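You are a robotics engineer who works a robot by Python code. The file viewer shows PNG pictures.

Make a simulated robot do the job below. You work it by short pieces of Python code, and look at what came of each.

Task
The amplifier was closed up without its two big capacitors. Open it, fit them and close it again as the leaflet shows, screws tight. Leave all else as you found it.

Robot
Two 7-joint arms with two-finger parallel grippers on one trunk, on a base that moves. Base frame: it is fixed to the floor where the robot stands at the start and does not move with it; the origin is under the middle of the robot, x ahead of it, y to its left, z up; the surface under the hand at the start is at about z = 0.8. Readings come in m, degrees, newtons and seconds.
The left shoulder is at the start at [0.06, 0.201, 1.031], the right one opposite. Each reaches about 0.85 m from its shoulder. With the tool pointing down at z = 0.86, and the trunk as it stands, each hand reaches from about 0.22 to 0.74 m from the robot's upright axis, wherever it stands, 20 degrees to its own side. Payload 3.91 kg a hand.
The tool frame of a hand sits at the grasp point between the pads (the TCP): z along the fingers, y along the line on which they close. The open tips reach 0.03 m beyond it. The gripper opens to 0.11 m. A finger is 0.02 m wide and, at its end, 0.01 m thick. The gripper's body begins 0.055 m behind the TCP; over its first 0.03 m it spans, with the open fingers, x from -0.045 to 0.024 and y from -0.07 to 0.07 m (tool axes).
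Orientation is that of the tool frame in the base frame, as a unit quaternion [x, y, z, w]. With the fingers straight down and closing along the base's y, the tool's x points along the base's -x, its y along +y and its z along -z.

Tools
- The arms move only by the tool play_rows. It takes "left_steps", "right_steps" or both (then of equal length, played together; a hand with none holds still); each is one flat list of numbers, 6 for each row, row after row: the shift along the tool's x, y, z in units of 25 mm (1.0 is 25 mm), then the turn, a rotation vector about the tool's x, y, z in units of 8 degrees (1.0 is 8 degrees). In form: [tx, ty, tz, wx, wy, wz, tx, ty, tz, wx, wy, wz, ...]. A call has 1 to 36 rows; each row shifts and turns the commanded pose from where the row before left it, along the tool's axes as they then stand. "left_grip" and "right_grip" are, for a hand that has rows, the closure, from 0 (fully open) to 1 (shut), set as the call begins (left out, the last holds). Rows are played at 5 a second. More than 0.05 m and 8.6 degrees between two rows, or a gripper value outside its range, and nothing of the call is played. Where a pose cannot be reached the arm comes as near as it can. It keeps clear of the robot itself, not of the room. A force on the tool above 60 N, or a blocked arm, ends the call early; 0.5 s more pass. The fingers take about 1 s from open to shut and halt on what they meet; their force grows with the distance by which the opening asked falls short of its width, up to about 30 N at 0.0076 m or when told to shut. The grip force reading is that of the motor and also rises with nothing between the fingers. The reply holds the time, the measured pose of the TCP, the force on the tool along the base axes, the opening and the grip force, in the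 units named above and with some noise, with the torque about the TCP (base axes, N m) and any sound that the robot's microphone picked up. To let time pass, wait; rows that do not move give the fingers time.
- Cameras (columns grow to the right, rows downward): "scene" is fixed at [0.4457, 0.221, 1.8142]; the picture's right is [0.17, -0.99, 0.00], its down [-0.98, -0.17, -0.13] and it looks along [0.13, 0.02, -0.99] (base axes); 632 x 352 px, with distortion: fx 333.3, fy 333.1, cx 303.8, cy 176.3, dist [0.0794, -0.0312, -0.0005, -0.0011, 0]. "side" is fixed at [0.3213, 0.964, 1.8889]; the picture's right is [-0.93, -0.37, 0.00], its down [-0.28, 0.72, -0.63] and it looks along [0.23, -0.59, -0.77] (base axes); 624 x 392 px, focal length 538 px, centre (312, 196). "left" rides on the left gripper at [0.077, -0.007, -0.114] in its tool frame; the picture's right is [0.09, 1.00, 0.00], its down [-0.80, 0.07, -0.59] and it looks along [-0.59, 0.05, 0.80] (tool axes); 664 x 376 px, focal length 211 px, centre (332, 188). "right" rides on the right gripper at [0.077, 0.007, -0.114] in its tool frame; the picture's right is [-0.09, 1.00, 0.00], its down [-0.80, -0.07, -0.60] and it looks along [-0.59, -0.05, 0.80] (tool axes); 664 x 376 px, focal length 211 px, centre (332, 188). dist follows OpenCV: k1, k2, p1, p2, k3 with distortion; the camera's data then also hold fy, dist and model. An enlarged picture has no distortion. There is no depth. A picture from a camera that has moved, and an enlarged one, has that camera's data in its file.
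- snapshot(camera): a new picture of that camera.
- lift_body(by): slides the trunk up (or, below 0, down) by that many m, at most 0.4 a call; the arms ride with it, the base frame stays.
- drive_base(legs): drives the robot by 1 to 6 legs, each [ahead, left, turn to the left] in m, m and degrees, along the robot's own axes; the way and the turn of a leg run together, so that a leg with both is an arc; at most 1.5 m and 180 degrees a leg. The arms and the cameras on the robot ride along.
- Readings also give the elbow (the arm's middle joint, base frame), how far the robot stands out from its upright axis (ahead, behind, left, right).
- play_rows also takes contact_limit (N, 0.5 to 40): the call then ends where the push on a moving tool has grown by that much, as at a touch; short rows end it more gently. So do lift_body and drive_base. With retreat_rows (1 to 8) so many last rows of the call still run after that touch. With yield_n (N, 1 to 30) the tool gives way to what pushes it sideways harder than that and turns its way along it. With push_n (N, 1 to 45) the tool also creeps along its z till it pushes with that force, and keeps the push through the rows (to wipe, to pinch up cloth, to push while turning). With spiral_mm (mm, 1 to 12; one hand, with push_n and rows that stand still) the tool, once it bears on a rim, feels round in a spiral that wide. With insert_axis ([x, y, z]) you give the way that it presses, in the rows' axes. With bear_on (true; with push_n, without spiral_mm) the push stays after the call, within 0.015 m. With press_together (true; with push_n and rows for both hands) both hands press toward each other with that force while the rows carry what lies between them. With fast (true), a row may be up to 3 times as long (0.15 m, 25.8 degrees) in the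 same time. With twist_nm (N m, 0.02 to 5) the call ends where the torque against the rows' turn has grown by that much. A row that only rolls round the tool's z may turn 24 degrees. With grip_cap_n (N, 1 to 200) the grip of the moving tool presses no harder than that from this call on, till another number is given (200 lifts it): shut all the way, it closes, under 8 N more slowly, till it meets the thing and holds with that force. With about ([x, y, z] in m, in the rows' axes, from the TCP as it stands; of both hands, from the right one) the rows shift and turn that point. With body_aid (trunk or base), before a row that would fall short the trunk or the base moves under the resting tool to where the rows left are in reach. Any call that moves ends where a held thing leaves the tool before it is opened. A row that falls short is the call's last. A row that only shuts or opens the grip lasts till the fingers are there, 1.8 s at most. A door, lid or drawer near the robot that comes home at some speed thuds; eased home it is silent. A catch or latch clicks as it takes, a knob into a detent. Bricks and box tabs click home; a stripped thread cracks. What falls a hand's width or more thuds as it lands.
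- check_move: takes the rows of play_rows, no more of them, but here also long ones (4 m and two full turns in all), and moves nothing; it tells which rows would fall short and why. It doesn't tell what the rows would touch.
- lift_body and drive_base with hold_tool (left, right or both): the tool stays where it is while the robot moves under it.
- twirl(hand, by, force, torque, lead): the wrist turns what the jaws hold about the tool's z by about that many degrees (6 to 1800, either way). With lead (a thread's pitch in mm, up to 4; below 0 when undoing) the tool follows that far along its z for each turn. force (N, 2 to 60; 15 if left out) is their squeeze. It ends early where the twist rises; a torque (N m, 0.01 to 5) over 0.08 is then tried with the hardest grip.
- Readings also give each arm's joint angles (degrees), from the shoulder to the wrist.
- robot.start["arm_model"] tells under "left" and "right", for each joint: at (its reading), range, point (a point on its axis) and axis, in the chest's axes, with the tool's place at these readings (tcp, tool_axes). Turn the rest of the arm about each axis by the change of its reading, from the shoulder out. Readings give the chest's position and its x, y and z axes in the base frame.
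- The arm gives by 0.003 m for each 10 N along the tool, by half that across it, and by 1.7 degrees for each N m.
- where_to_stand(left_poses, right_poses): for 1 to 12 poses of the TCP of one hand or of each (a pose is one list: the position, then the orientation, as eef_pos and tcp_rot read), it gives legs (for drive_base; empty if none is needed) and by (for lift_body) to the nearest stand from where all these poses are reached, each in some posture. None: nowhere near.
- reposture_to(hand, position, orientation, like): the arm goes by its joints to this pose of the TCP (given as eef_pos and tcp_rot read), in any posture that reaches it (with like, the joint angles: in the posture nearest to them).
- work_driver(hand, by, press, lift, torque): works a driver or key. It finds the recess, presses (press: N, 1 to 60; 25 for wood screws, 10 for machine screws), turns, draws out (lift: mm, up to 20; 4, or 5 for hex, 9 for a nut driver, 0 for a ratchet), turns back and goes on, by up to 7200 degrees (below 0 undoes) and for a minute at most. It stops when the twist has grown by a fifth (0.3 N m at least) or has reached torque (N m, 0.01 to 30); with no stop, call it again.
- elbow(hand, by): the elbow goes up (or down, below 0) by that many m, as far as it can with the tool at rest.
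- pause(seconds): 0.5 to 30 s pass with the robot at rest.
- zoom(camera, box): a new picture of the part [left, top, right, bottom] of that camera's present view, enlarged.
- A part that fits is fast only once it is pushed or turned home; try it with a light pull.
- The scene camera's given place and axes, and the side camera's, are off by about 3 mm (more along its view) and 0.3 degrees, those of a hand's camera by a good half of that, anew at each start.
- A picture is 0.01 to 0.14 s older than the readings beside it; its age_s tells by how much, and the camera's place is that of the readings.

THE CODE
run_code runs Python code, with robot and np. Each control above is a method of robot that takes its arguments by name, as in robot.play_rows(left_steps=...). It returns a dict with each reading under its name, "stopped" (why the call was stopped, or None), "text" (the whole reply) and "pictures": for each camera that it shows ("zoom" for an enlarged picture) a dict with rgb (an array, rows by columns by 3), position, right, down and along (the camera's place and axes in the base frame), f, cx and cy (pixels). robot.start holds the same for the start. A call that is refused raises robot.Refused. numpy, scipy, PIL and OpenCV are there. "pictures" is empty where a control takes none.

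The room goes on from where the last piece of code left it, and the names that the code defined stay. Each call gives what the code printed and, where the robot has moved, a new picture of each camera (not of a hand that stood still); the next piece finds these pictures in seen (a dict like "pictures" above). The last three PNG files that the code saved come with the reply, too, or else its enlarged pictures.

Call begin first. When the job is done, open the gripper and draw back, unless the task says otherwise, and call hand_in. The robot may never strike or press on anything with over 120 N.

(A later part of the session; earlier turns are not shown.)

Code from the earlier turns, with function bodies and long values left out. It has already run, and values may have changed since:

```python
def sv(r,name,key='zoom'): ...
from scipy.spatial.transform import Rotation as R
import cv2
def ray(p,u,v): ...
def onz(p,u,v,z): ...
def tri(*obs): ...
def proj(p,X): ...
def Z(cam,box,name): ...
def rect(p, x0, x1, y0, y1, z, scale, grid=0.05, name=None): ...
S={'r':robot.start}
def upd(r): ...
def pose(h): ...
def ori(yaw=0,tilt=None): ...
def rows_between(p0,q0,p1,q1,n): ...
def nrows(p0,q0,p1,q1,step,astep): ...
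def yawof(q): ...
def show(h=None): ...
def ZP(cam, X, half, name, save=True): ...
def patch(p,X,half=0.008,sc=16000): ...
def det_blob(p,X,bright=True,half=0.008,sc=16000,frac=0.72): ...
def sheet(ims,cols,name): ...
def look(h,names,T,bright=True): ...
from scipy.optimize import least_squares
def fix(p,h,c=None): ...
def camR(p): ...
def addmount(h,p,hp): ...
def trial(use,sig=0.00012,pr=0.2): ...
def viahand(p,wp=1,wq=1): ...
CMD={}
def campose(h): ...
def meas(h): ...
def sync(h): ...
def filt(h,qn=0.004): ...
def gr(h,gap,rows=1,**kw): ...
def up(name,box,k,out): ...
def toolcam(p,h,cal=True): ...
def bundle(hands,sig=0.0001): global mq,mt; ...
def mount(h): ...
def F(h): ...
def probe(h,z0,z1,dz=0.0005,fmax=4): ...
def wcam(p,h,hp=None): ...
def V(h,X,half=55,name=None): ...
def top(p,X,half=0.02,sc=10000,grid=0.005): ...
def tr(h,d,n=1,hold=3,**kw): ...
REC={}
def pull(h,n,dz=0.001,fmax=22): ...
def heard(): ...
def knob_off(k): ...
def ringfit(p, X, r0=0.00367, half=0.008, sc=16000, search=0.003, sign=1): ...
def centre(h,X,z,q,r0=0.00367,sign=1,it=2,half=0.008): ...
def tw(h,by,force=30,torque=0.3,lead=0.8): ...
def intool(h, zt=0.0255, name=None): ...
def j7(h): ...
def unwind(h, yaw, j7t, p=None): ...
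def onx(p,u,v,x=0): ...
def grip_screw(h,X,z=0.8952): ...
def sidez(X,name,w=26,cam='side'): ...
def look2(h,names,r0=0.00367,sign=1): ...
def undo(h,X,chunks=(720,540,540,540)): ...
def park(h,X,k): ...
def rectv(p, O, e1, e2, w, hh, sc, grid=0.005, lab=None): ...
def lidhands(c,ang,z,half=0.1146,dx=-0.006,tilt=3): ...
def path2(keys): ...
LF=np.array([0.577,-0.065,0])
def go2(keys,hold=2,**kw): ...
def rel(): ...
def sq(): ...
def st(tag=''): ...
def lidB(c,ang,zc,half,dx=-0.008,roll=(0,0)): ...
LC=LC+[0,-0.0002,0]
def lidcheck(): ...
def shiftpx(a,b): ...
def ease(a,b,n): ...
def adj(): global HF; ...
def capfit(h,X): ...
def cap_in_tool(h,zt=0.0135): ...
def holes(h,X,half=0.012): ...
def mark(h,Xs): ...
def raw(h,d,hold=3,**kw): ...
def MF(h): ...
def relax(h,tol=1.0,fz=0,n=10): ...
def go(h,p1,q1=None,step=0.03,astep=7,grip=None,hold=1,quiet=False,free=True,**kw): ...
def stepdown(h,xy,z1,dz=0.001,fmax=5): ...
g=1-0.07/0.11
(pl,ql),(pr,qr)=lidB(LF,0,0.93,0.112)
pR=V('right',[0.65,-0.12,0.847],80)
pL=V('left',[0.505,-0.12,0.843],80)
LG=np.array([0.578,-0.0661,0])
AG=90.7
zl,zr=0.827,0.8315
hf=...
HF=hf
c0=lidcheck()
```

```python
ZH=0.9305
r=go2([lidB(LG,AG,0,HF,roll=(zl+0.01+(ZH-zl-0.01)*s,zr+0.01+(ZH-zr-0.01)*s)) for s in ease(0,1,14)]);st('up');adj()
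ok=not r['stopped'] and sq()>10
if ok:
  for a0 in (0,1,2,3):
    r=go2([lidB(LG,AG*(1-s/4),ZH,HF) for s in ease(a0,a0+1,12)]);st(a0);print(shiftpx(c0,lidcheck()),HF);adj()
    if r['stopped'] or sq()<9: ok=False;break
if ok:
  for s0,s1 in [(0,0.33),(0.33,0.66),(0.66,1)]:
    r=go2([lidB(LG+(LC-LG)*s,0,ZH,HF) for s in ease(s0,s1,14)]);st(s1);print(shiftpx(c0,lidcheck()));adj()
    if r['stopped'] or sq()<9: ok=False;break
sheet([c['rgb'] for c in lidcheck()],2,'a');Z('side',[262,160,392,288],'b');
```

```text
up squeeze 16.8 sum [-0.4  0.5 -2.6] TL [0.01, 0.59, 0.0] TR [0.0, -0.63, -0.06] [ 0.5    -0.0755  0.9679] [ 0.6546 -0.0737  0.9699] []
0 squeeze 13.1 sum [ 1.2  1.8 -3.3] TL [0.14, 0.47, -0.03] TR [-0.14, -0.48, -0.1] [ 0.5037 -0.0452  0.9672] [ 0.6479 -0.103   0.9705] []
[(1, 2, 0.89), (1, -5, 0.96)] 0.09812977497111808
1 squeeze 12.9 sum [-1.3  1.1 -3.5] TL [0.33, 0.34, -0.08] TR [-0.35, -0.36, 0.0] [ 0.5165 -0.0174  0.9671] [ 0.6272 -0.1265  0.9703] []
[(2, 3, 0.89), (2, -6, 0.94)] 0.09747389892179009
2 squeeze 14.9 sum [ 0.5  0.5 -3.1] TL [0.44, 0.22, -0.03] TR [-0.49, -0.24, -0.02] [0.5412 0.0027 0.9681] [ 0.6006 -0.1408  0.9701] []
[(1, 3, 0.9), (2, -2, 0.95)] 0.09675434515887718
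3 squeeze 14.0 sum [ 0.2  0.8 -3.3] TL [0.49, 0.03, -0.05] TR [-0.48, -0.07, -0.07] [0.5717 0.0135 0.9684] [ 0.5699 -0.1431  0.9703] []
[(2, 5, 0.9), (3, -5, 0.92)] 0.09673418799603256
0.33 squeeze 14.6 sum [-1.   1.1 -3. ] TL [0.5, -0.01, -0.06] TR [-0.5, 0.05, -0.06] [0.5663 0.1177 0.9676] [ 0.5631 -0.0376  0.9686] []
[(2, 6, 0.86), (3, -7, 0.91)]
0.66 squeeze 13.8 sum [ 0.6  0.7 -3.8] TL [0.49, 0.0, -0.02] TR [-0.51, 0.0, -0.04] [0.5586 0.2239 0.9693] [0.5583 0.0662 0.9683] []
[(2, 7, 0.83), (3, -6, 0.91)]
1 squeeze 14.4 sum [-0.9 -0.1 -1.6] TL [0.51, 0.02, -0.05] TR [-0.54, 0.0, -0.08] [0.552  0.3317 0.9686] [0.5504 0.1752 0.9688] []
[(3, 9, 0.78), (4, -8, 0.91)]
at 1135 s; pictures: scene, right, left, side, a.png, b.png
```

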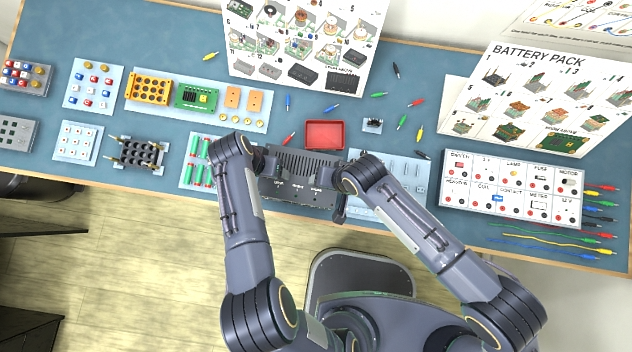

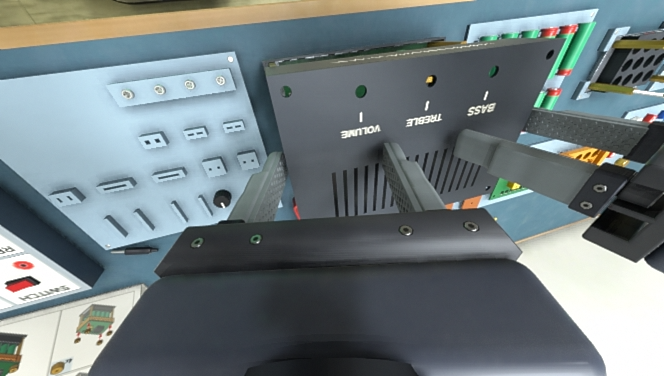

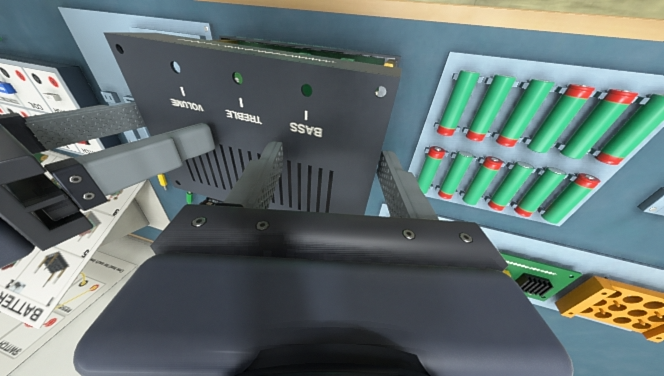

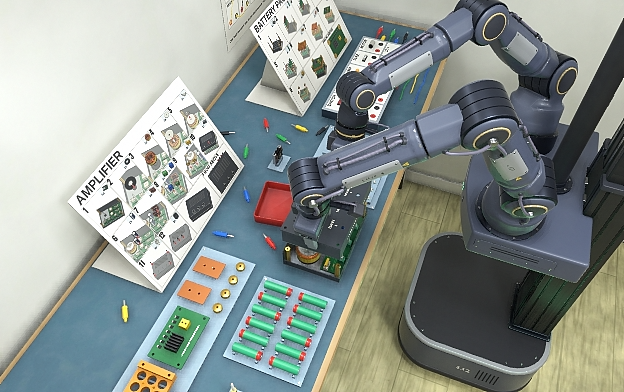

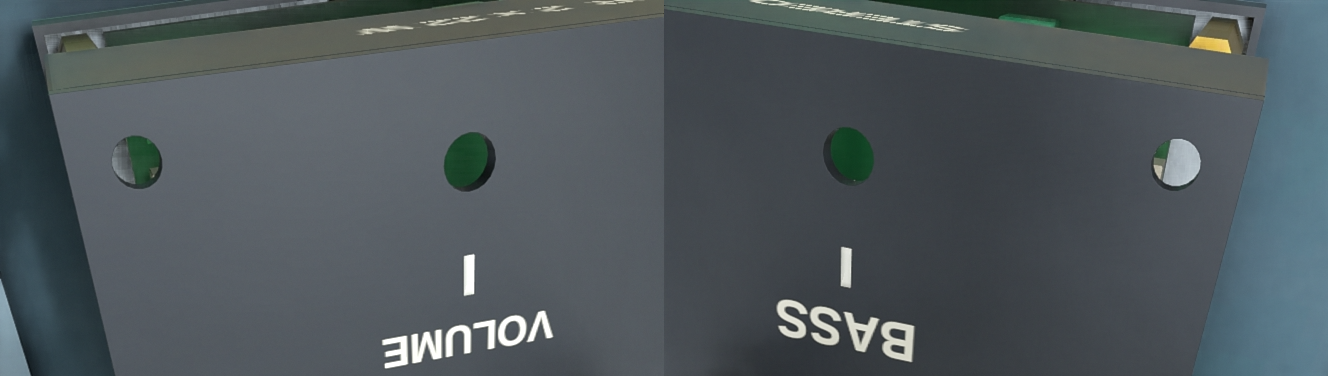

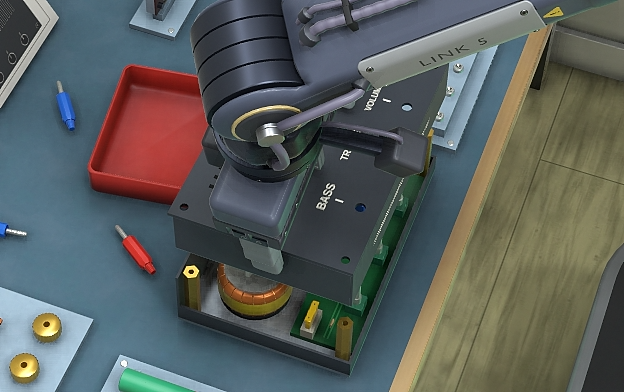

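```python
from scipy.ndimage import map_coordinates as mc
def holefit(p,X,r0,half=0.009,sc=12000,search=0.0045):
    im=patch(p,X,half,sc);f=cv2.GaussianBlur(im.astype(np.float32),(0,0),1.0)
    G=[(cv2.Sobel(f[...,k],cv2.CV_32F,1,0),cv2.Sobel(f[...,k],cv2.CV_32F,0,1)) for k in range(3)]
    th=np.linspace(0,2*np.pi,60,endpoint=False);c=half*sc-0.5
    def score(U,Vv,r):
        xs=U[...,None]+r*np.cos(th);ys=Vv[...,None]+r*np.sin(th)
        d=sum((mc(gx,[ys,xs],order=1)*np.cos(th)+mc(gy,[ys,xs],order=1)*np.sin(th))**2 for gx,gy in G)
        return (np.minimum(d,60**2)**0.25).mean(-1)
    a=np.arange(-search*sc,search*sc+1,1.5);U,Vv=np.meshgrid(c+a,c+a);r=r0*sc
    s=score(U,Vv,r);i=np.unravel_index(s.argmax(),s.shape)
    a=np.arange(-2,2.1,0.25);U,Vv=np.meshgrid(U[i]+a,Vv[i]+a);s=score(U,Vv,r);i=np.unravel_index(s.argmax(),s.shape);u,v=U[i],Vv[i]
    im=(255*(im/255.)**0.6).astype(np.uint8);cv2.circle(im,(int(u*16),int(v*16)),int(r*16),(255,0,0),1,cv2.LINE_AA,4)
    return np.array([X[0]+half-(v+0.5)/sc,X[1]+half-(u+0.5)/sc,X[2]]),im,s[i]
LH={'NR':([-0.061,-0.096,0],0.0031),'NL':([-0.061,0.096,0],0.0031),'FR':([0.061,-0.096,0],0.0031),'FL':([0.061,0.096,0],0.0031),'V':([-0.054,-0.05,0],0.0039),'T':([-0.054,0,0],0.0039),'B':([-0.054,0.05,0],0.0039)}
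def lidpose(h,c0_,q0=R.identity(),names=None):
    names=names or (['NR','V','T','B','NL','FL'] if h=='right' else ['NL','B','T','V','NR','FR'])
    obs=[];ims=[]
    for k in names:
        X=c0_+q0.apply(LH[k][0]);p=V(h,X);W,im,s=holefit(p,X,LH[k][1]);ims.append(im);obs.append((k,ray(p,*proj(p,W))))
    def res(x):
        q=R.from_rotvec(x[3:]*1e-2);out=[]
        for k,(o,d) in obs:
            X=c0_+x[:3]*1e-3+q.apply(LH[k][0]);e=(X-o)-d*((X-o)@d);out+=list(e*1e3/0.15)
        return np.array(out)
    s=least_squares(res,np.zeros(6),loss='soft_l1');c=c0_+s.x[:3]*1e-3;q=R.from_rotvec(s.x[3:]*1e-2)
    print(h,'lid c',c,'rot xyz',np.round(np.degrees(s.x[3:]*1e-2),2),'res',np.round(np.linalg.norm(res(s.x).reshape(-1,3),axis=1)*0.15,2))
    return c,q,ims
sync('left');sync('right')
REC['hold_cmd']=lidB(LC,0,ZH,HF)
cR,qR,i1=lidpose('right',np.array([0.56,0.2533,0.945]));cL,qL,i2=lidpose('left',np.array([0.56,0.2533,0.945]));sheet(i1+i2,6,'a')
pR=V('right',[0.49,0.15,0.823]);pL=V('left',[0.49,0.356,0.823])
def gam(im): return (255*(im/255.)**0.6).astype(np.uint8)
sheet([gam(rect(pL,0.48,0.51,0.338,0.368,0.823,16000,0.0025)),gam(rect(pR,0.48,0.51,0.138,0.168,0.823,16000,0.0025))],2,'b');print(pR['position'],pL['position'])
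```

```text
right lid c [0.5595 0.2528 0.944 ] rot xyz [ 0.13  1.02 -1.03] res [0.88 0.07 0.31 0.38 0.52 0.04]
left lid c [0.5593 0.2537 0.9431] rot xyz [ 0.07  0.78 -0.6 ] res [1.14 0.07 0.25 0.54 0.36 0.05]
[0.4736 0.1511 1.0777] [0.4747 0.3566 1.08  ]
at 1135 s; pictures: a.png, b.png
```

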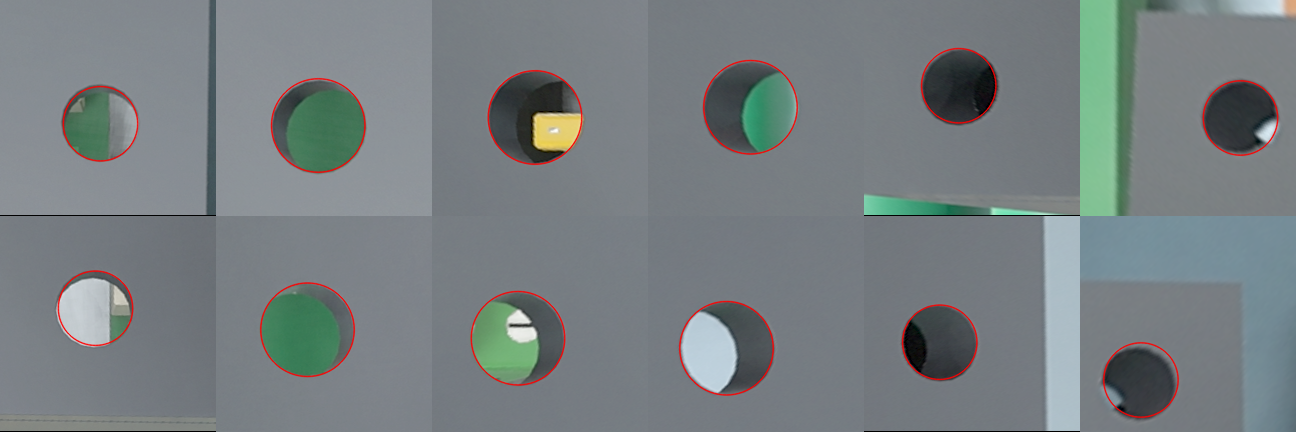

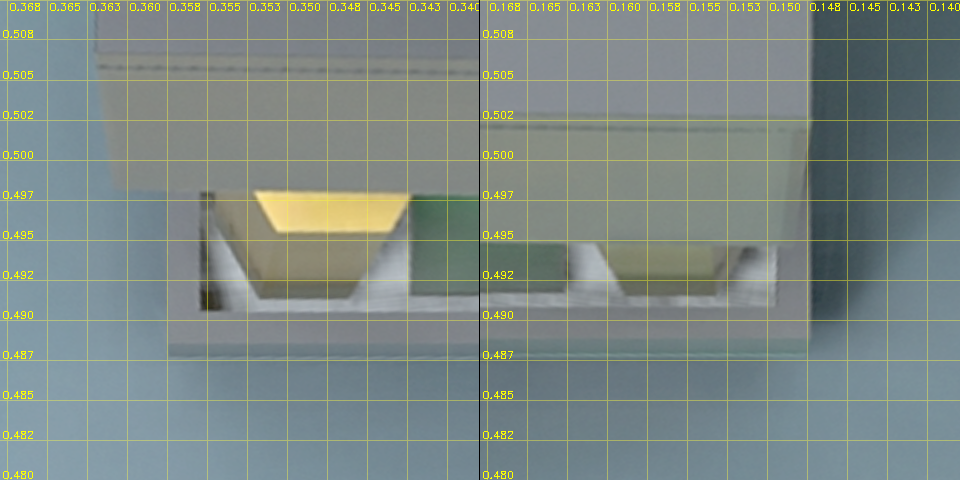

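```python
for k in 'VTB': LH[k][0][0]=-0.055
def mv2(dp,rv=(0,0,0),about=None,n=4,hold=3,sqz=0.0,**kw):
    global LID
    about=LID if about is None else about
    L0,R0=CMD['left'],CMD['right'];u=(L0[0]-R0[0]);u=u/np.linalg.norm(u);keys=[]
    for s in np.linspace(0,1,n+1)[1:]:
        dR=R.from_rotvec(np.radians(rv)*s)
        keys.append(tuple((about+dR.apply(p-about+sg*u*sqz*s)+np.array(dp)*s,dR*q) for (p,q),sg in((L0,-1),(R0,1))))
    r=go2(keys,hold=hold,**kw);LID=LID+np.array(dp);return r
def measure_lid(name='a'):
    cR,qR,i1=lidpose('right',LID);cL,qL,i2=lidpose('left',LID);sheet(i1+i2,6,name)
    pR=V('right',[0.49,0.15,0.823]);pL=V('left',[0.49,0.356,0.823])
    sheet([gam(rect(pL,0.48,0.51,0.338,0.368,0.823,16000,0.0025)),gam(rect(pR,0.48,0.51,0.138,0.168,0.823,16000,0.0025))],2,'b')
LID=np.array([0.5594,0.253,0.9435])
mv2([-0.0007,0,0],(0,-0.9,0.8));st()
mv2([0,0,-0.03],n=8,contact_limit=4);st()
filt('left',0.2);filt('right',0.2);measure_lid();Z('side',[272,180,382,288],'c');
```

```text
squeeze 14.2 sum [-0.1 -0.1 -2.1] TL [0.48, 0.02, -0.04] TR [-0.54, -0.01, -0.05] [0.5508 0.3317 0.9669] [0.5508 0.1752 0.9691] []
 squeeze 14.9 sum [ 0.  -1.2 -3. ] TL [0.58, 0.0, -0.03] TR [-0.56, 0.0, -0.02] [0.5496 0.3333 0.9393] [0.5518 0.1768 0.938 ] []
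right lid c [0.5596 0.2537 0.9136] rot xyz [0.39 0.59 0.4 ] res [0.05 0.12 0.12 0.05 0.05 0.03]
left lid c [0.5602 0.2545 0.9132] rot xyz [0.05 0.55 0.38] res [0.03 0.07 0.09 0.05 0.03 0.03]
at 1139 s; pictures: scene, right, left, side, a.png, b.png, c.png
```

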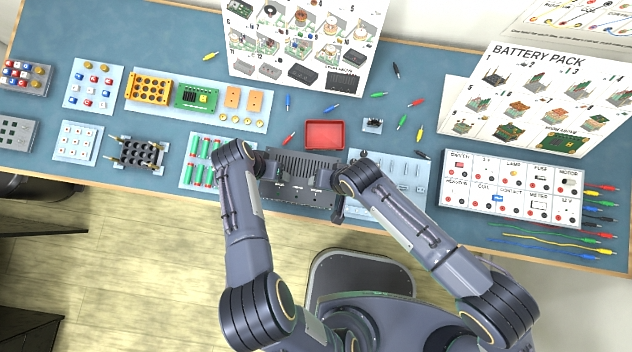

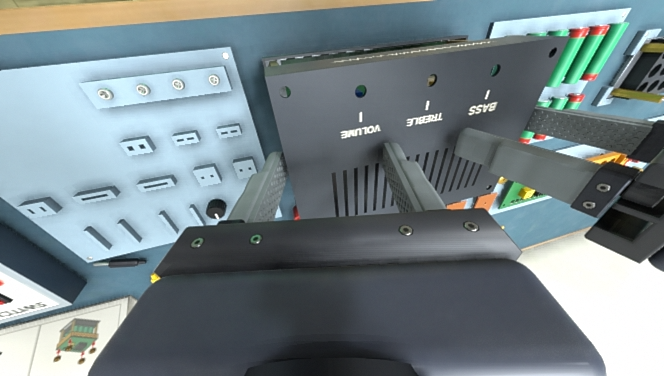

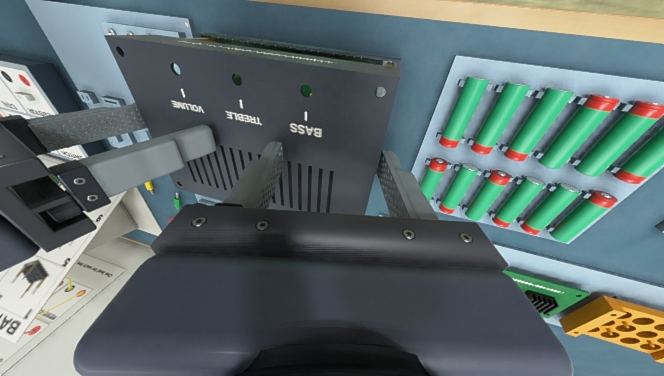

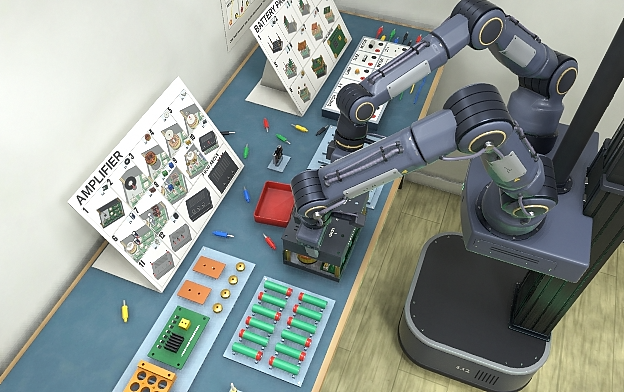

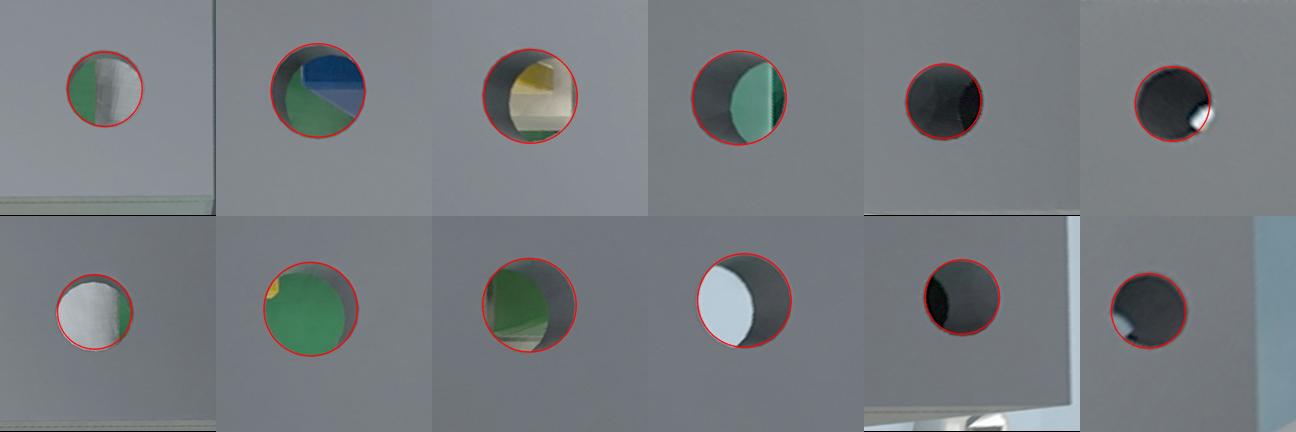

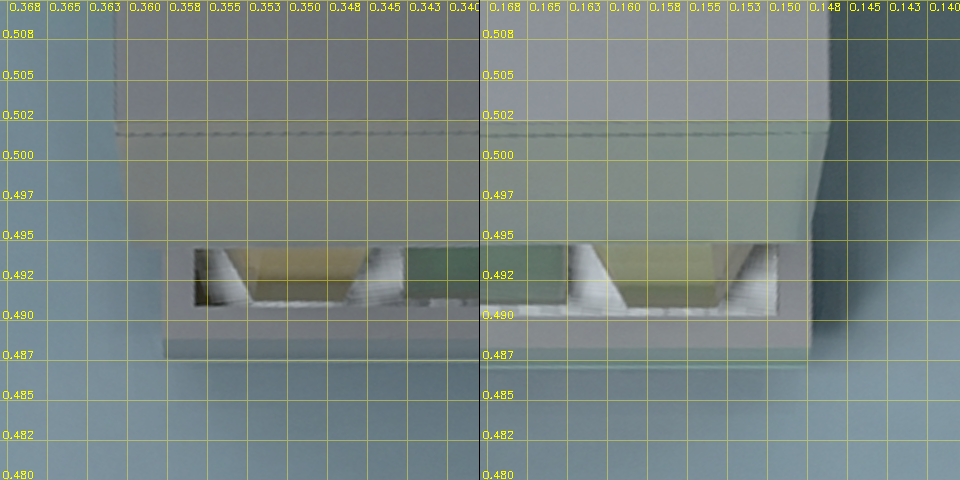

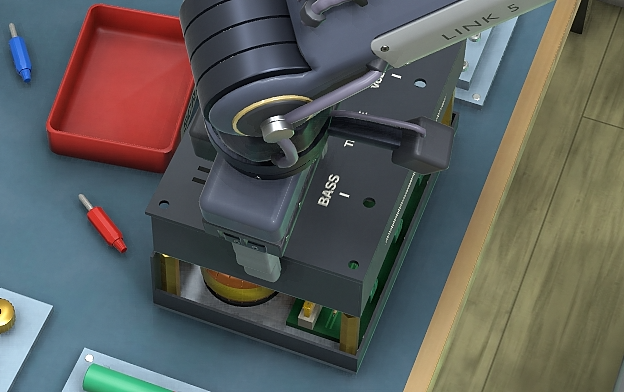

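```python
LID=np.array([0.5599,0.2541,0.9134])
mv2([-0.0014,-0.0003,0],(-0.15,-0.6,-0.3));st()
mv2([0,0,-0.006],n=3,contact_limit=3);st()
measure_lid()
```

```text
squeeze 14.9 sum [ 1.5  0.  -2.2] TL [0.51, 0.03, -0.03] TR [-0.5, -0.09, -0.07] [0.548  0.3315 0.9377] [0.5491 0.1746 0.9372] []
 squeeze 16.6 sum [ 0.8 -0.4 -3. ] TL [0.6, 0.04, -0.05] TR [-0.53, -0.02, -0.09] [0.5487 0.3307 0.9329] [0.5495 0.1769 0.9325] []
right lid c [0.5583 0.2532 0.908 ] rot xyz [0.45 0.16 0.04] res [0.02 0.06 0.13 0.13 0.05 0.  ]
left lid c [0.5585 0.2542 0.9073] rot xyz [-0.19 -0.07 -0.13] res [0.04 0.06 0.03 0.03 0.02 0.03]
at 1142 s; pictures: scene, right, left, side, a.png, b.png
```

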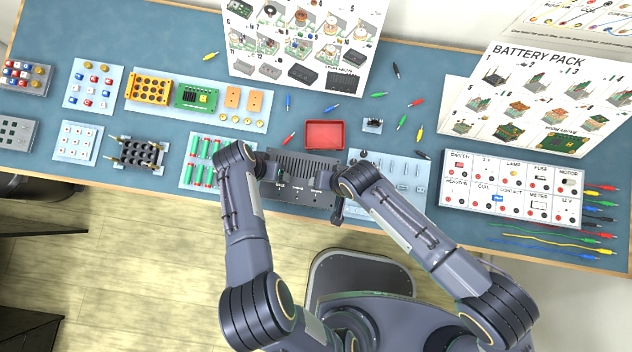

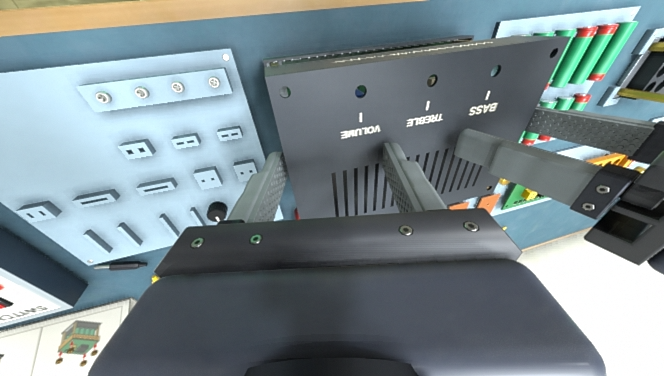

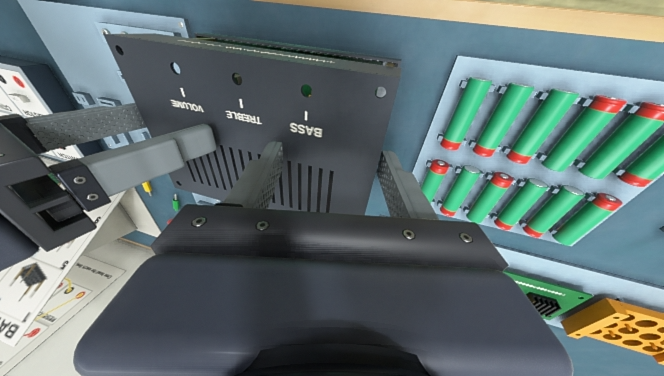

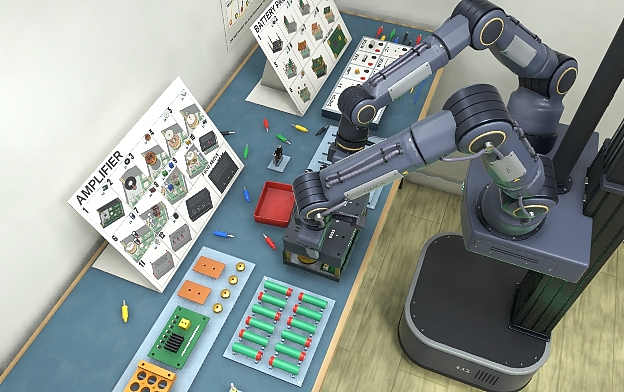

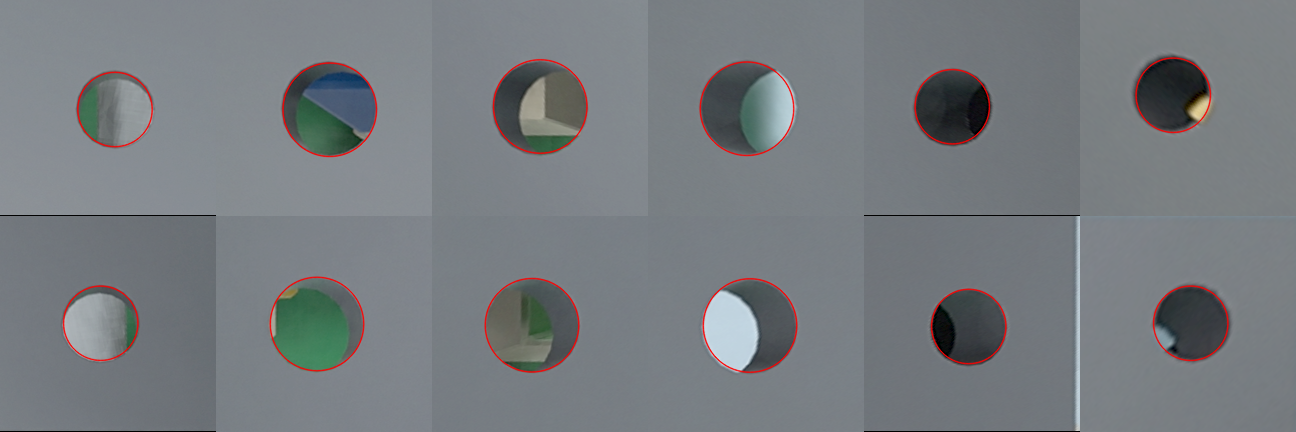

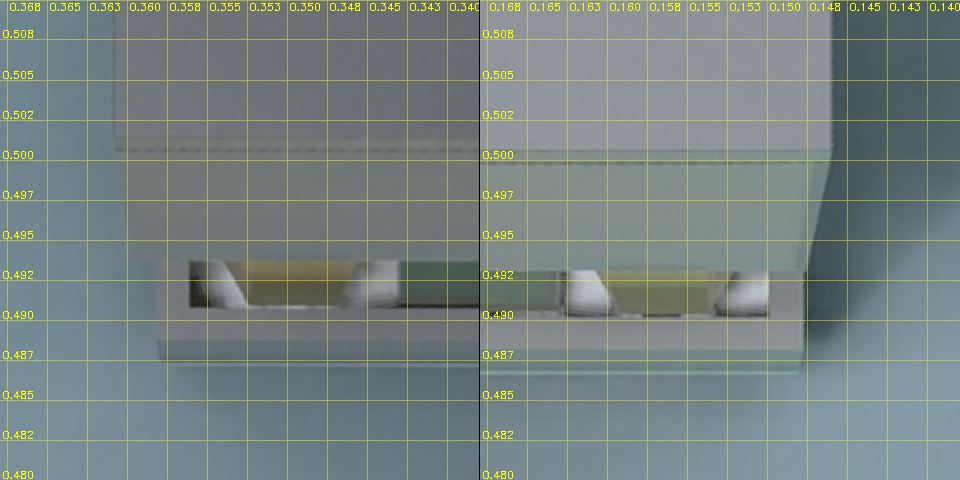

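```python
upd(robot.pause(seconds=0.5));st('now');print(LID)
def SF(): return MF('left')+MF('right')
mv2([0,0.0004,0],n=1)
for i in range(7):
    r=mv2([0,0,-0.003],n=2,hold=3);f=SF();print(round(LID[2],4),np.round(f,1),'sq',round(sq(),1),'Lz',MF('left')[2],'Rz',MF('right')[2],heard())
    if f[2]>-0.8 or np.hypot(f[0],f[1])>3 or r['stopped']: break
measure_lid();sheet([c['rgb'] for c in lidcheck()],2,'c')
```

```text
now squeeze 15.3 sum [ 1.   0.1 -1.1] TL [0.59, 0.03, -0.03] TR [-0.53, -0.01, -0.05] [0.5487 0.3307 0.9329] [0.5495 0.1769 0.9325] []
[0.5585 0.2538 0.9074]
0.9044 [-0.3 -0.2 -3.1] sq 16.5 Lz -1.7 Rz -1.37 []
0.9014 [-0.1  0.1 -2.9] sq 15.9 Lz -1.28 Rz -1.6 []
0.8984 [-0.2  0.3 -2.8] sq 15.5 Lz -1.23 Rz -1.55 []
0.8954 [ 0.4 -0.3 -3.1] sq 15.4 Lz -1.5 Rz -1.61 []
0.8924 [ 0.3  0.2 -1.8] sq 17.5 Lz -1.83 Rz 0.0 []
0.8894 [ 0.4 -0.3 -2.5] sq 16.9 Lz -1.16 Rz -1.33 []
0.8864 [-0.  -0.8 -3. ] sq 16.9 Lz -1.58 Rz -1.46 []
right lid c [0.5578 0.2535 0.8867] rot xyz [ 0.01 -0.44  0.22] res [0.03 0.06 0.05 0.05 0.01 0.02]
left lid c [0.5587 0.2548 0.8874] rot xyz [-0.73 -0.5   0.05] res [0.09 0.03 0.06 0.09 0.01 0.06]
at 1151 s; pictures: scene, right, left, side, a.png, b.png, c.png
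```

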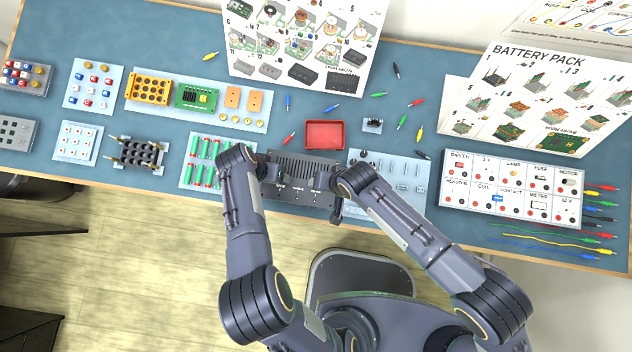

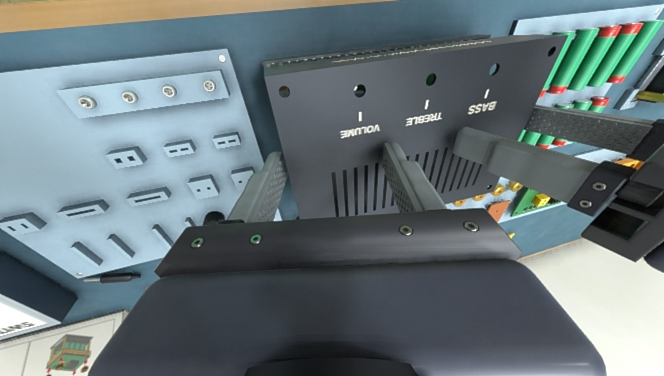

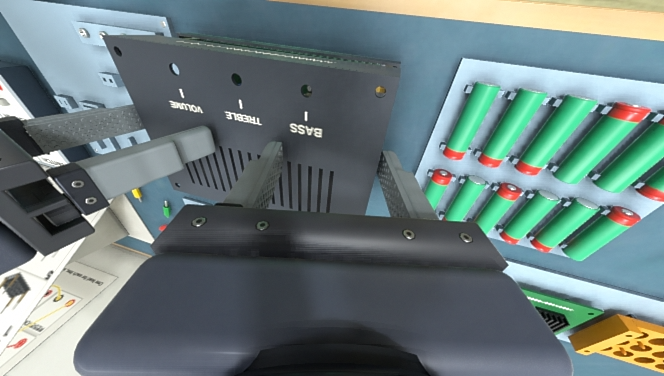

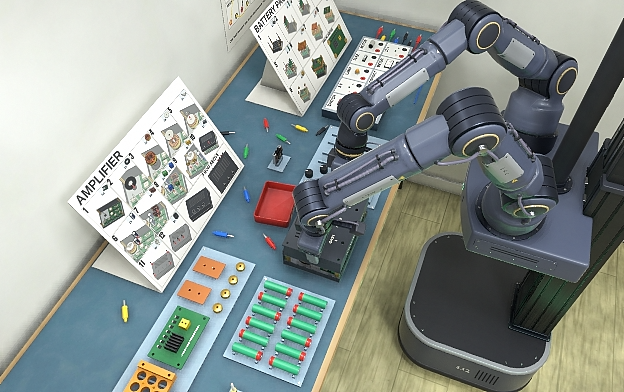

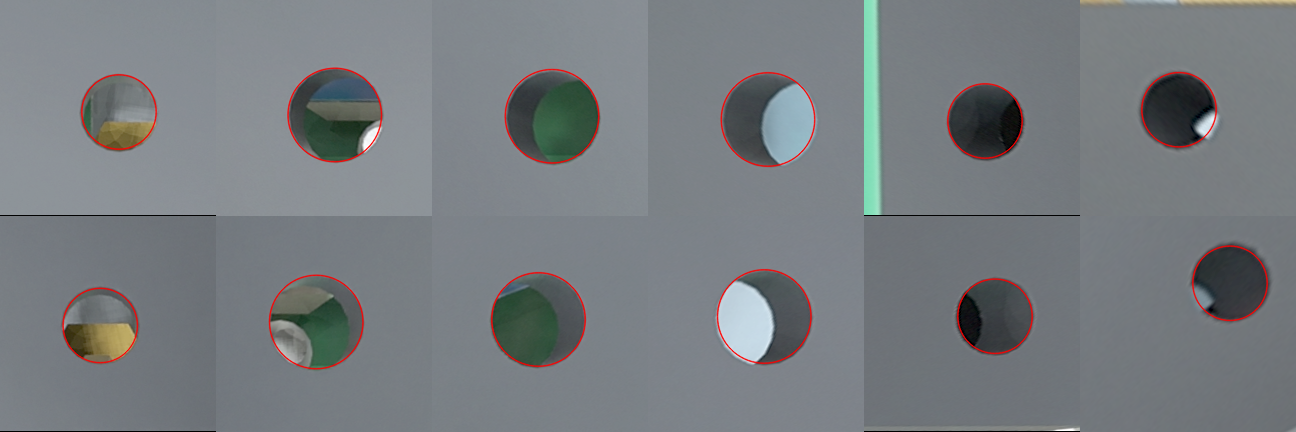

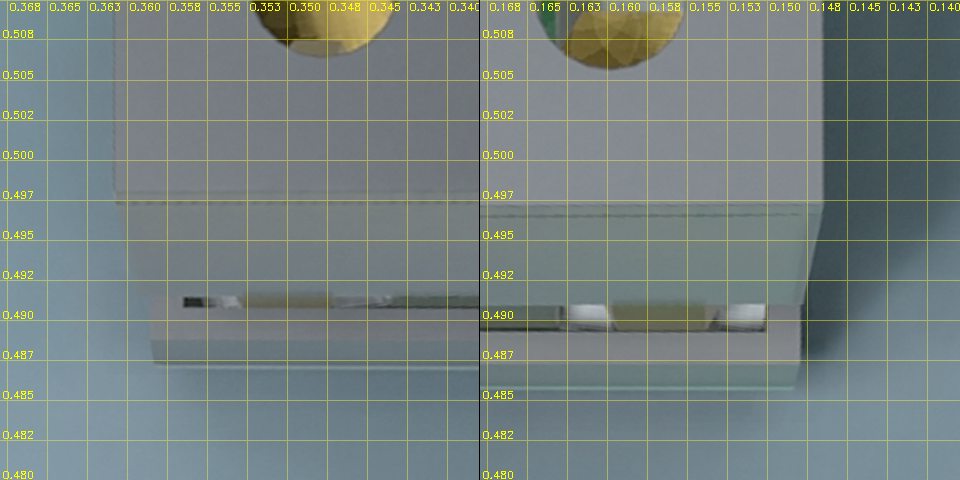

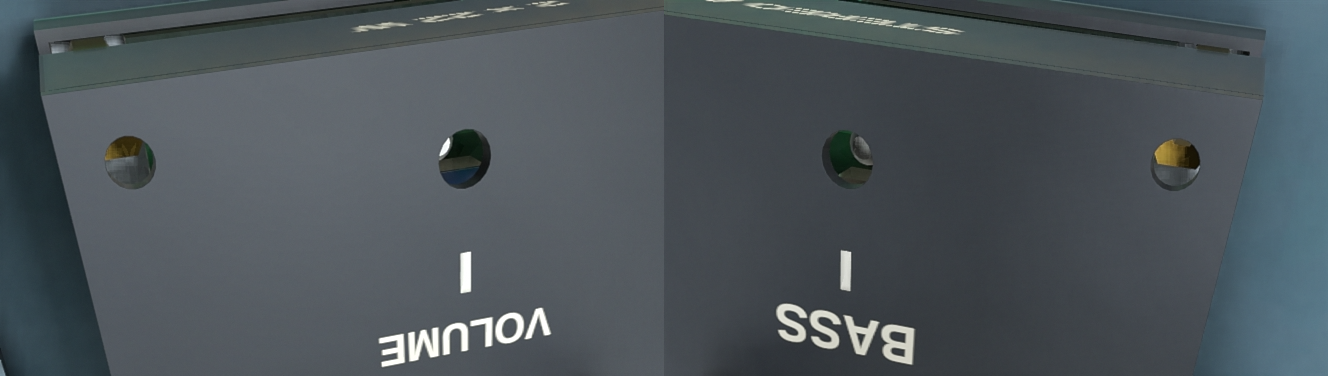

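```python
mv2([0,0.0002,0],(0.2,0.45,0),n=2)
for i in range(14):
    r=mv2([0,0,-0.002],n=1,hold=3);f=SF();print(round(LID[2],4),np.round(f,1),'sq',round(sq(),1),'Lz',MF('left')[2],'Rz',MF('right')[2],heard())
    if f[2]>1.0 or np.hypot(f[0],f[1])>3 or r['stopped']: break
measure_lid();sheet([c['rgb'] for c in lidcheck()],2,'c')
```

```text
0.8844 [ 0.4 -0.9 -2.7] sq 17.3 Lz -1.32 Rz -1.33 []
0.8824 [-0.7 -1.6 -2.6] sq 17.2 Lz -1.57 Rz -1.01 []
0.8804 [ 0.6 -1.3 -3.1] sq 18.0 Lz -1.42 Rz -1.64 []
0.8784 [ 0.1  0.2 -3.2] sq 17.6 Lz -1.61 Rz -1.59 []
0.8764 [-0.9 -0.1 -2.9] sq 18.8 Lz -1.47 Rz -1.47 []
0.8744 [-0.5 -0.1 -2.9] sq 16.4 Lz -1.33 Rz -1.6 []
0.8724 [-0.4 -0.5 -3.2] sq 17.6 Lz -1.59 Rz -1.6 []
0.8704 [-0.5  0.2 -2.3] sq 16.3 Lz -1.45 Rz -0.89 []
0.8684 [-0.7  0.1 -3. ] sq 17.4 Lz -1.44 Rz -1.52 []
0.8664 [-0.2 -0.9 -2.1] sq 18.0 Lz -1.12 Rz -1.02 []
0.8644 [-0.  -0.4 -3.1] sq 17.7 Lz -1.59 Rz -1.54 []
0.8624 [-0.7 -0.6  0.7] sq 18.6 Lz 0.51 Rz 0.22 []
0.8604 [-4.1 -1.1  9.8] sq 18.7 Lz 5.03 Rz 4.74 []
right lid c [0.558  0.2535 0.8615] rot xyz [0.61 0.29 0.12] res [0.05 0.04 0.08 0.12 0.04 0.06]
left lid c [0.5586 0.255  0.8619] rot xyz [-1.    0.24 -0.02] res [0.02 0.02 0.08 0.06 0.02 0.  ]
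at 1165 s; pictures: scene, right, left, side, a.png, b.png, c.png
```

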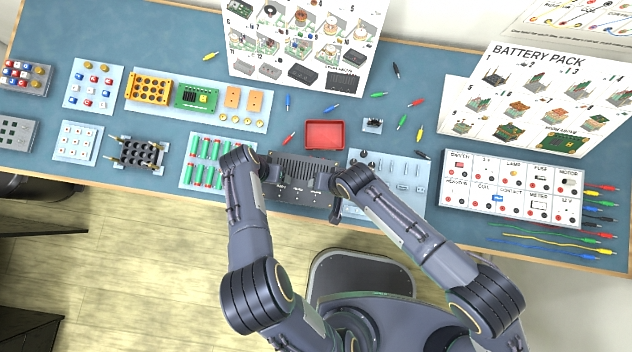

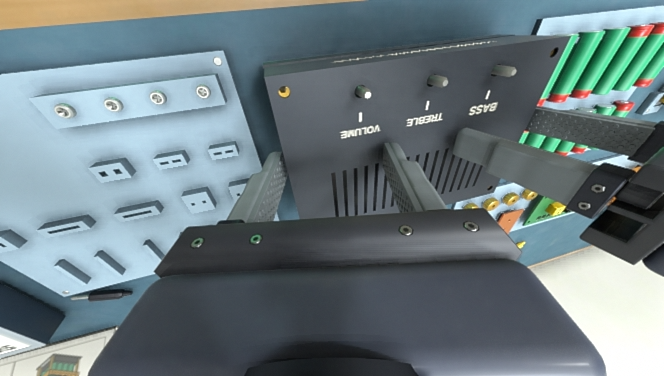

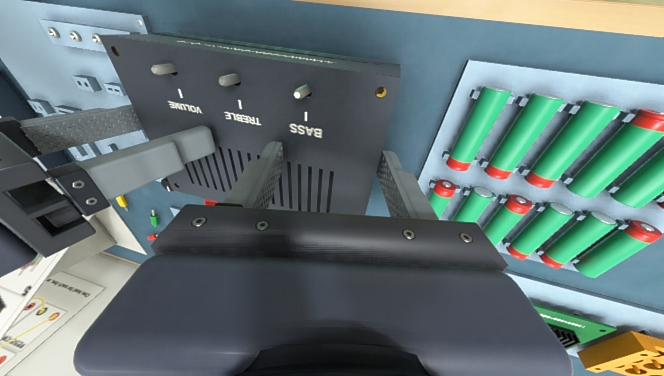

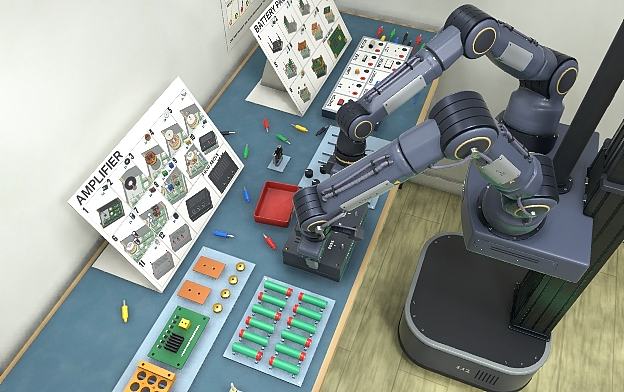

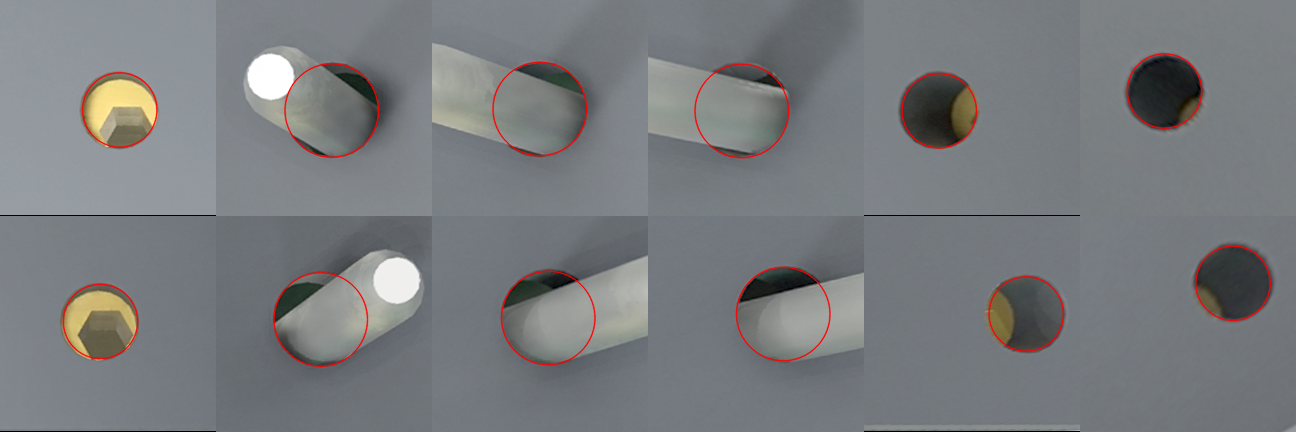

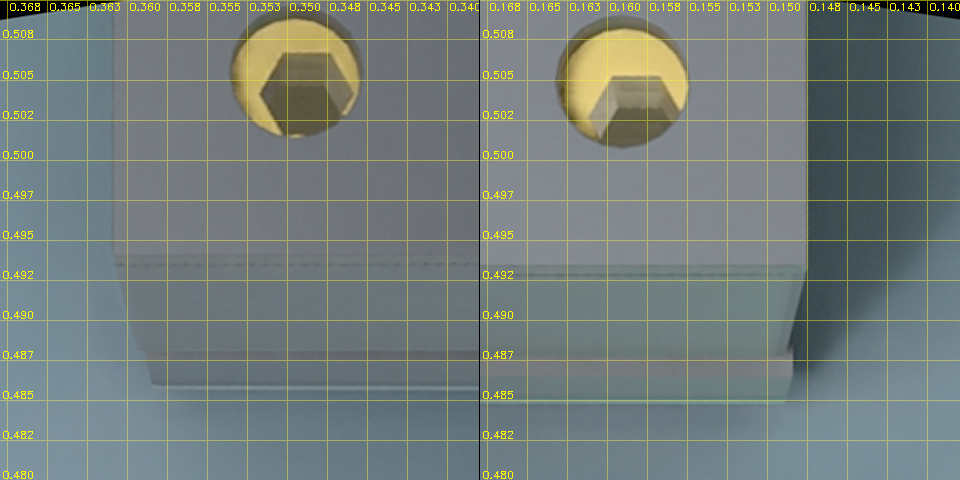

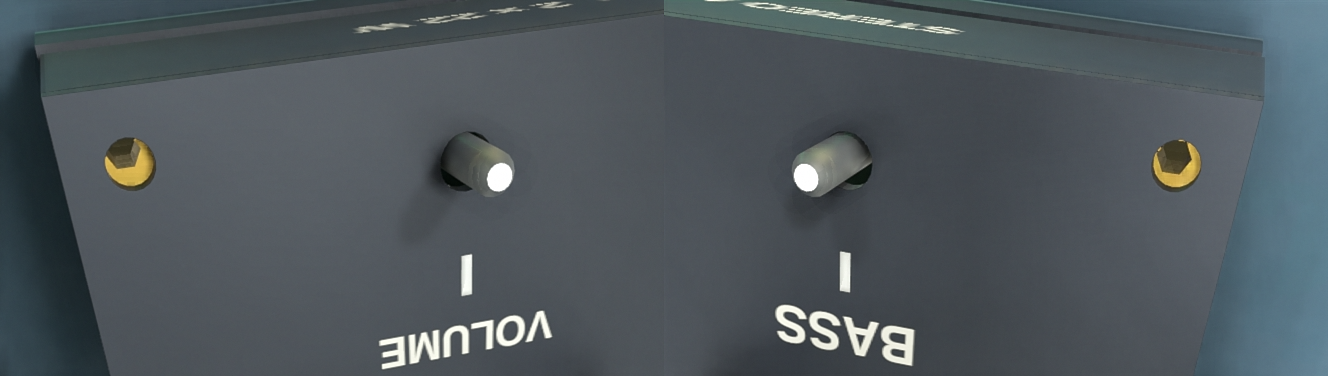

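```python
mv2([0,0,0.0018],n=1);print(SF())
def holeview(h,k,p=None):
    X0=np.array([0.5587,0.2533,0.8649])+LH[k][0]
    p=V(h,X0) if p is None else p
    W,im,s=holefit(p,X0,LH[k][1],search=0.005)
    return gam(rect(p,W[0]-0.005,W[0]+0.005,W[1]-0.005,W[1]+0.005,W[2],28000,0.001))
sheet([holeview('left','NL',REC['lid0_L']),holeview('left','B',REC['lid0_L']),holeview('right','V',REC['lid0_R']),holeview('right','NR',REC['lid0_R']),
       holeview('left','NL'),holeview('left','B'),holeview('right','V'),holeview('right','NR')],4,'a')
```

```text
[-0.62 -0.99  2.7 ]
at 1166 s; pictures: scene, side, a.png
```

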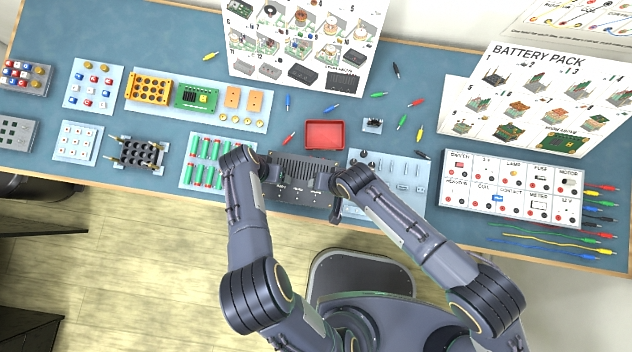

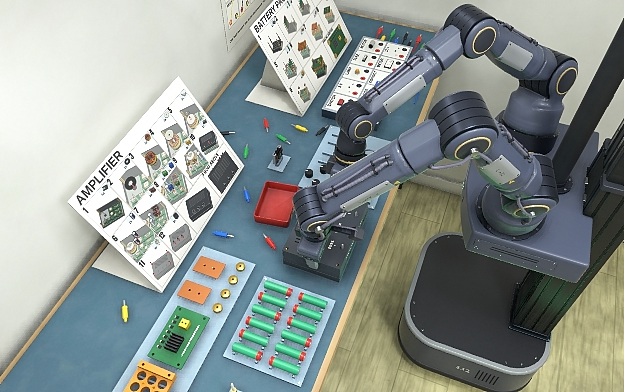

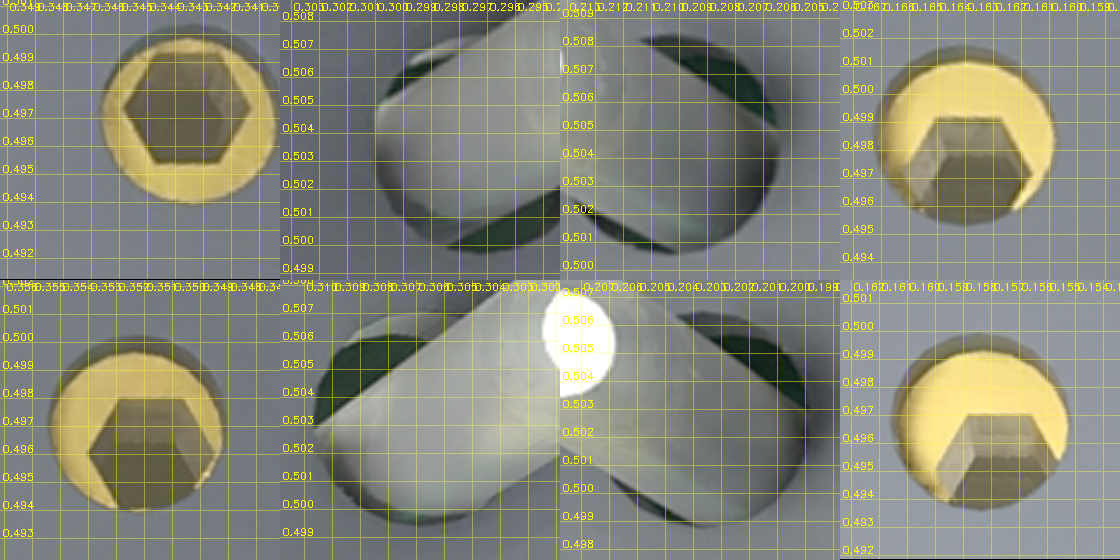

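```python
mv2([0,0,0.0025],n=1);print(SF())
mv2([-0.00095,-0.00055,0],(0,-0.2,-0.2),n=1);print(SF())
for i in range(4):
    mv2([0,0,-0.001],n=1);print(round(LID[2],4),SF())
    if SF()[2]>-0.5: break
sheet([holeview('left','NL'),holeview('right','NR')],2,'a')
```

```text
[-0.18 -0.55 -3.27]
[-0.67  0.69 -2.85]
0.8637 [ 0.35  0.27 -2.92]
0.8627 [-1.02 -0.32  1.23]
at 1170 s; pictures: scene, side, a.png
```

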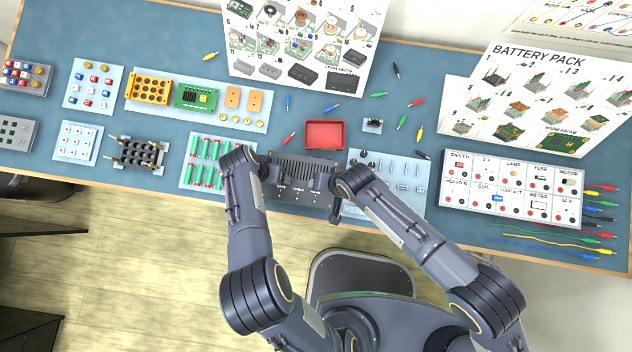

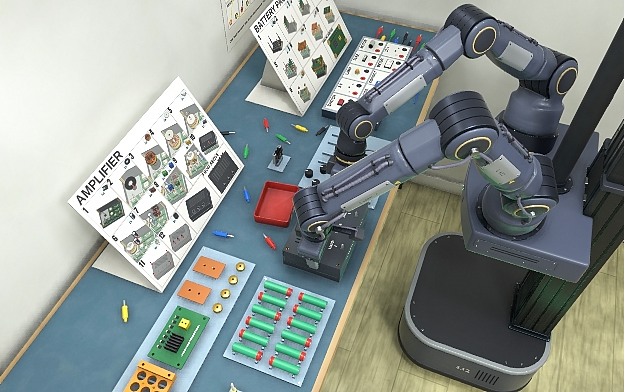

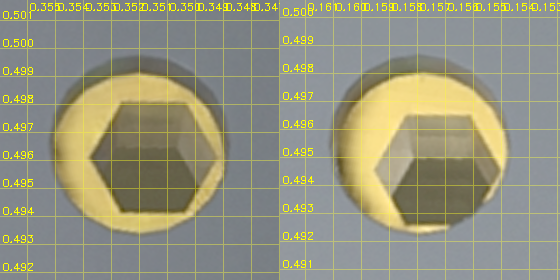

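```python
mv2([0,0,0.002],n=1)
mv2([-0.0002,-0.0006,0],(0,0,-0.12),n=1);print(SF())
for i in range(4):
    mv2([0,0,-0.001],n=1);print(round(LID[2],4),SF())
    if SF()[2]>-0.5: break
ims=[holeview('left','NL'),holeview('right','NR')]
for i in range(12):
    f=SF();mv2(np.clip(f*[0.0001,0.0001,0.00012],-0.0003,0.0003),n=1,sqz=-0.001);print('sq',round(sq(),1),np.round(SF(),1))
    if sq()<0.6: break
mv2([0,0,0],n=3,sqz=-0.006)
ims+=[holeview('left','NL'),holeview('right','NR')];sheet(ims,2,'a')
```

```text
[-0.28  0.03 -3.1 ]
0.8637 [-0.24  0.41 -2.17]
0.8627 [-0.54  0.14  0.75]
sq 15.6 [-0.9 -1.2  1.9]
sq 14.7 [-0.9  0.2  1.8]
sq 13.4 [1.2 0.3 0.9]
sq 11.3 [-0.4 -0.1 -0.3]
sq 10.1 [-0.3  0.6 -0.4]
sq 8.6 [-0.2 -0.1  0.3]
sq 6.9 [-0.4 -0.   1.5]
sq 5.6 [ 0.6 -0.1  0. ]
sq 1.2 [-0.1 -0.1 -1. ]
sq 3.8 [ 0.5 -0.2 -1.5]
sq 2.7 [-0.1  0.5  0.1]
sq 0.1 [ 0.2  0.3 -0. ]
at 1187 s; pictures: scene, right, left, side, a.png
```

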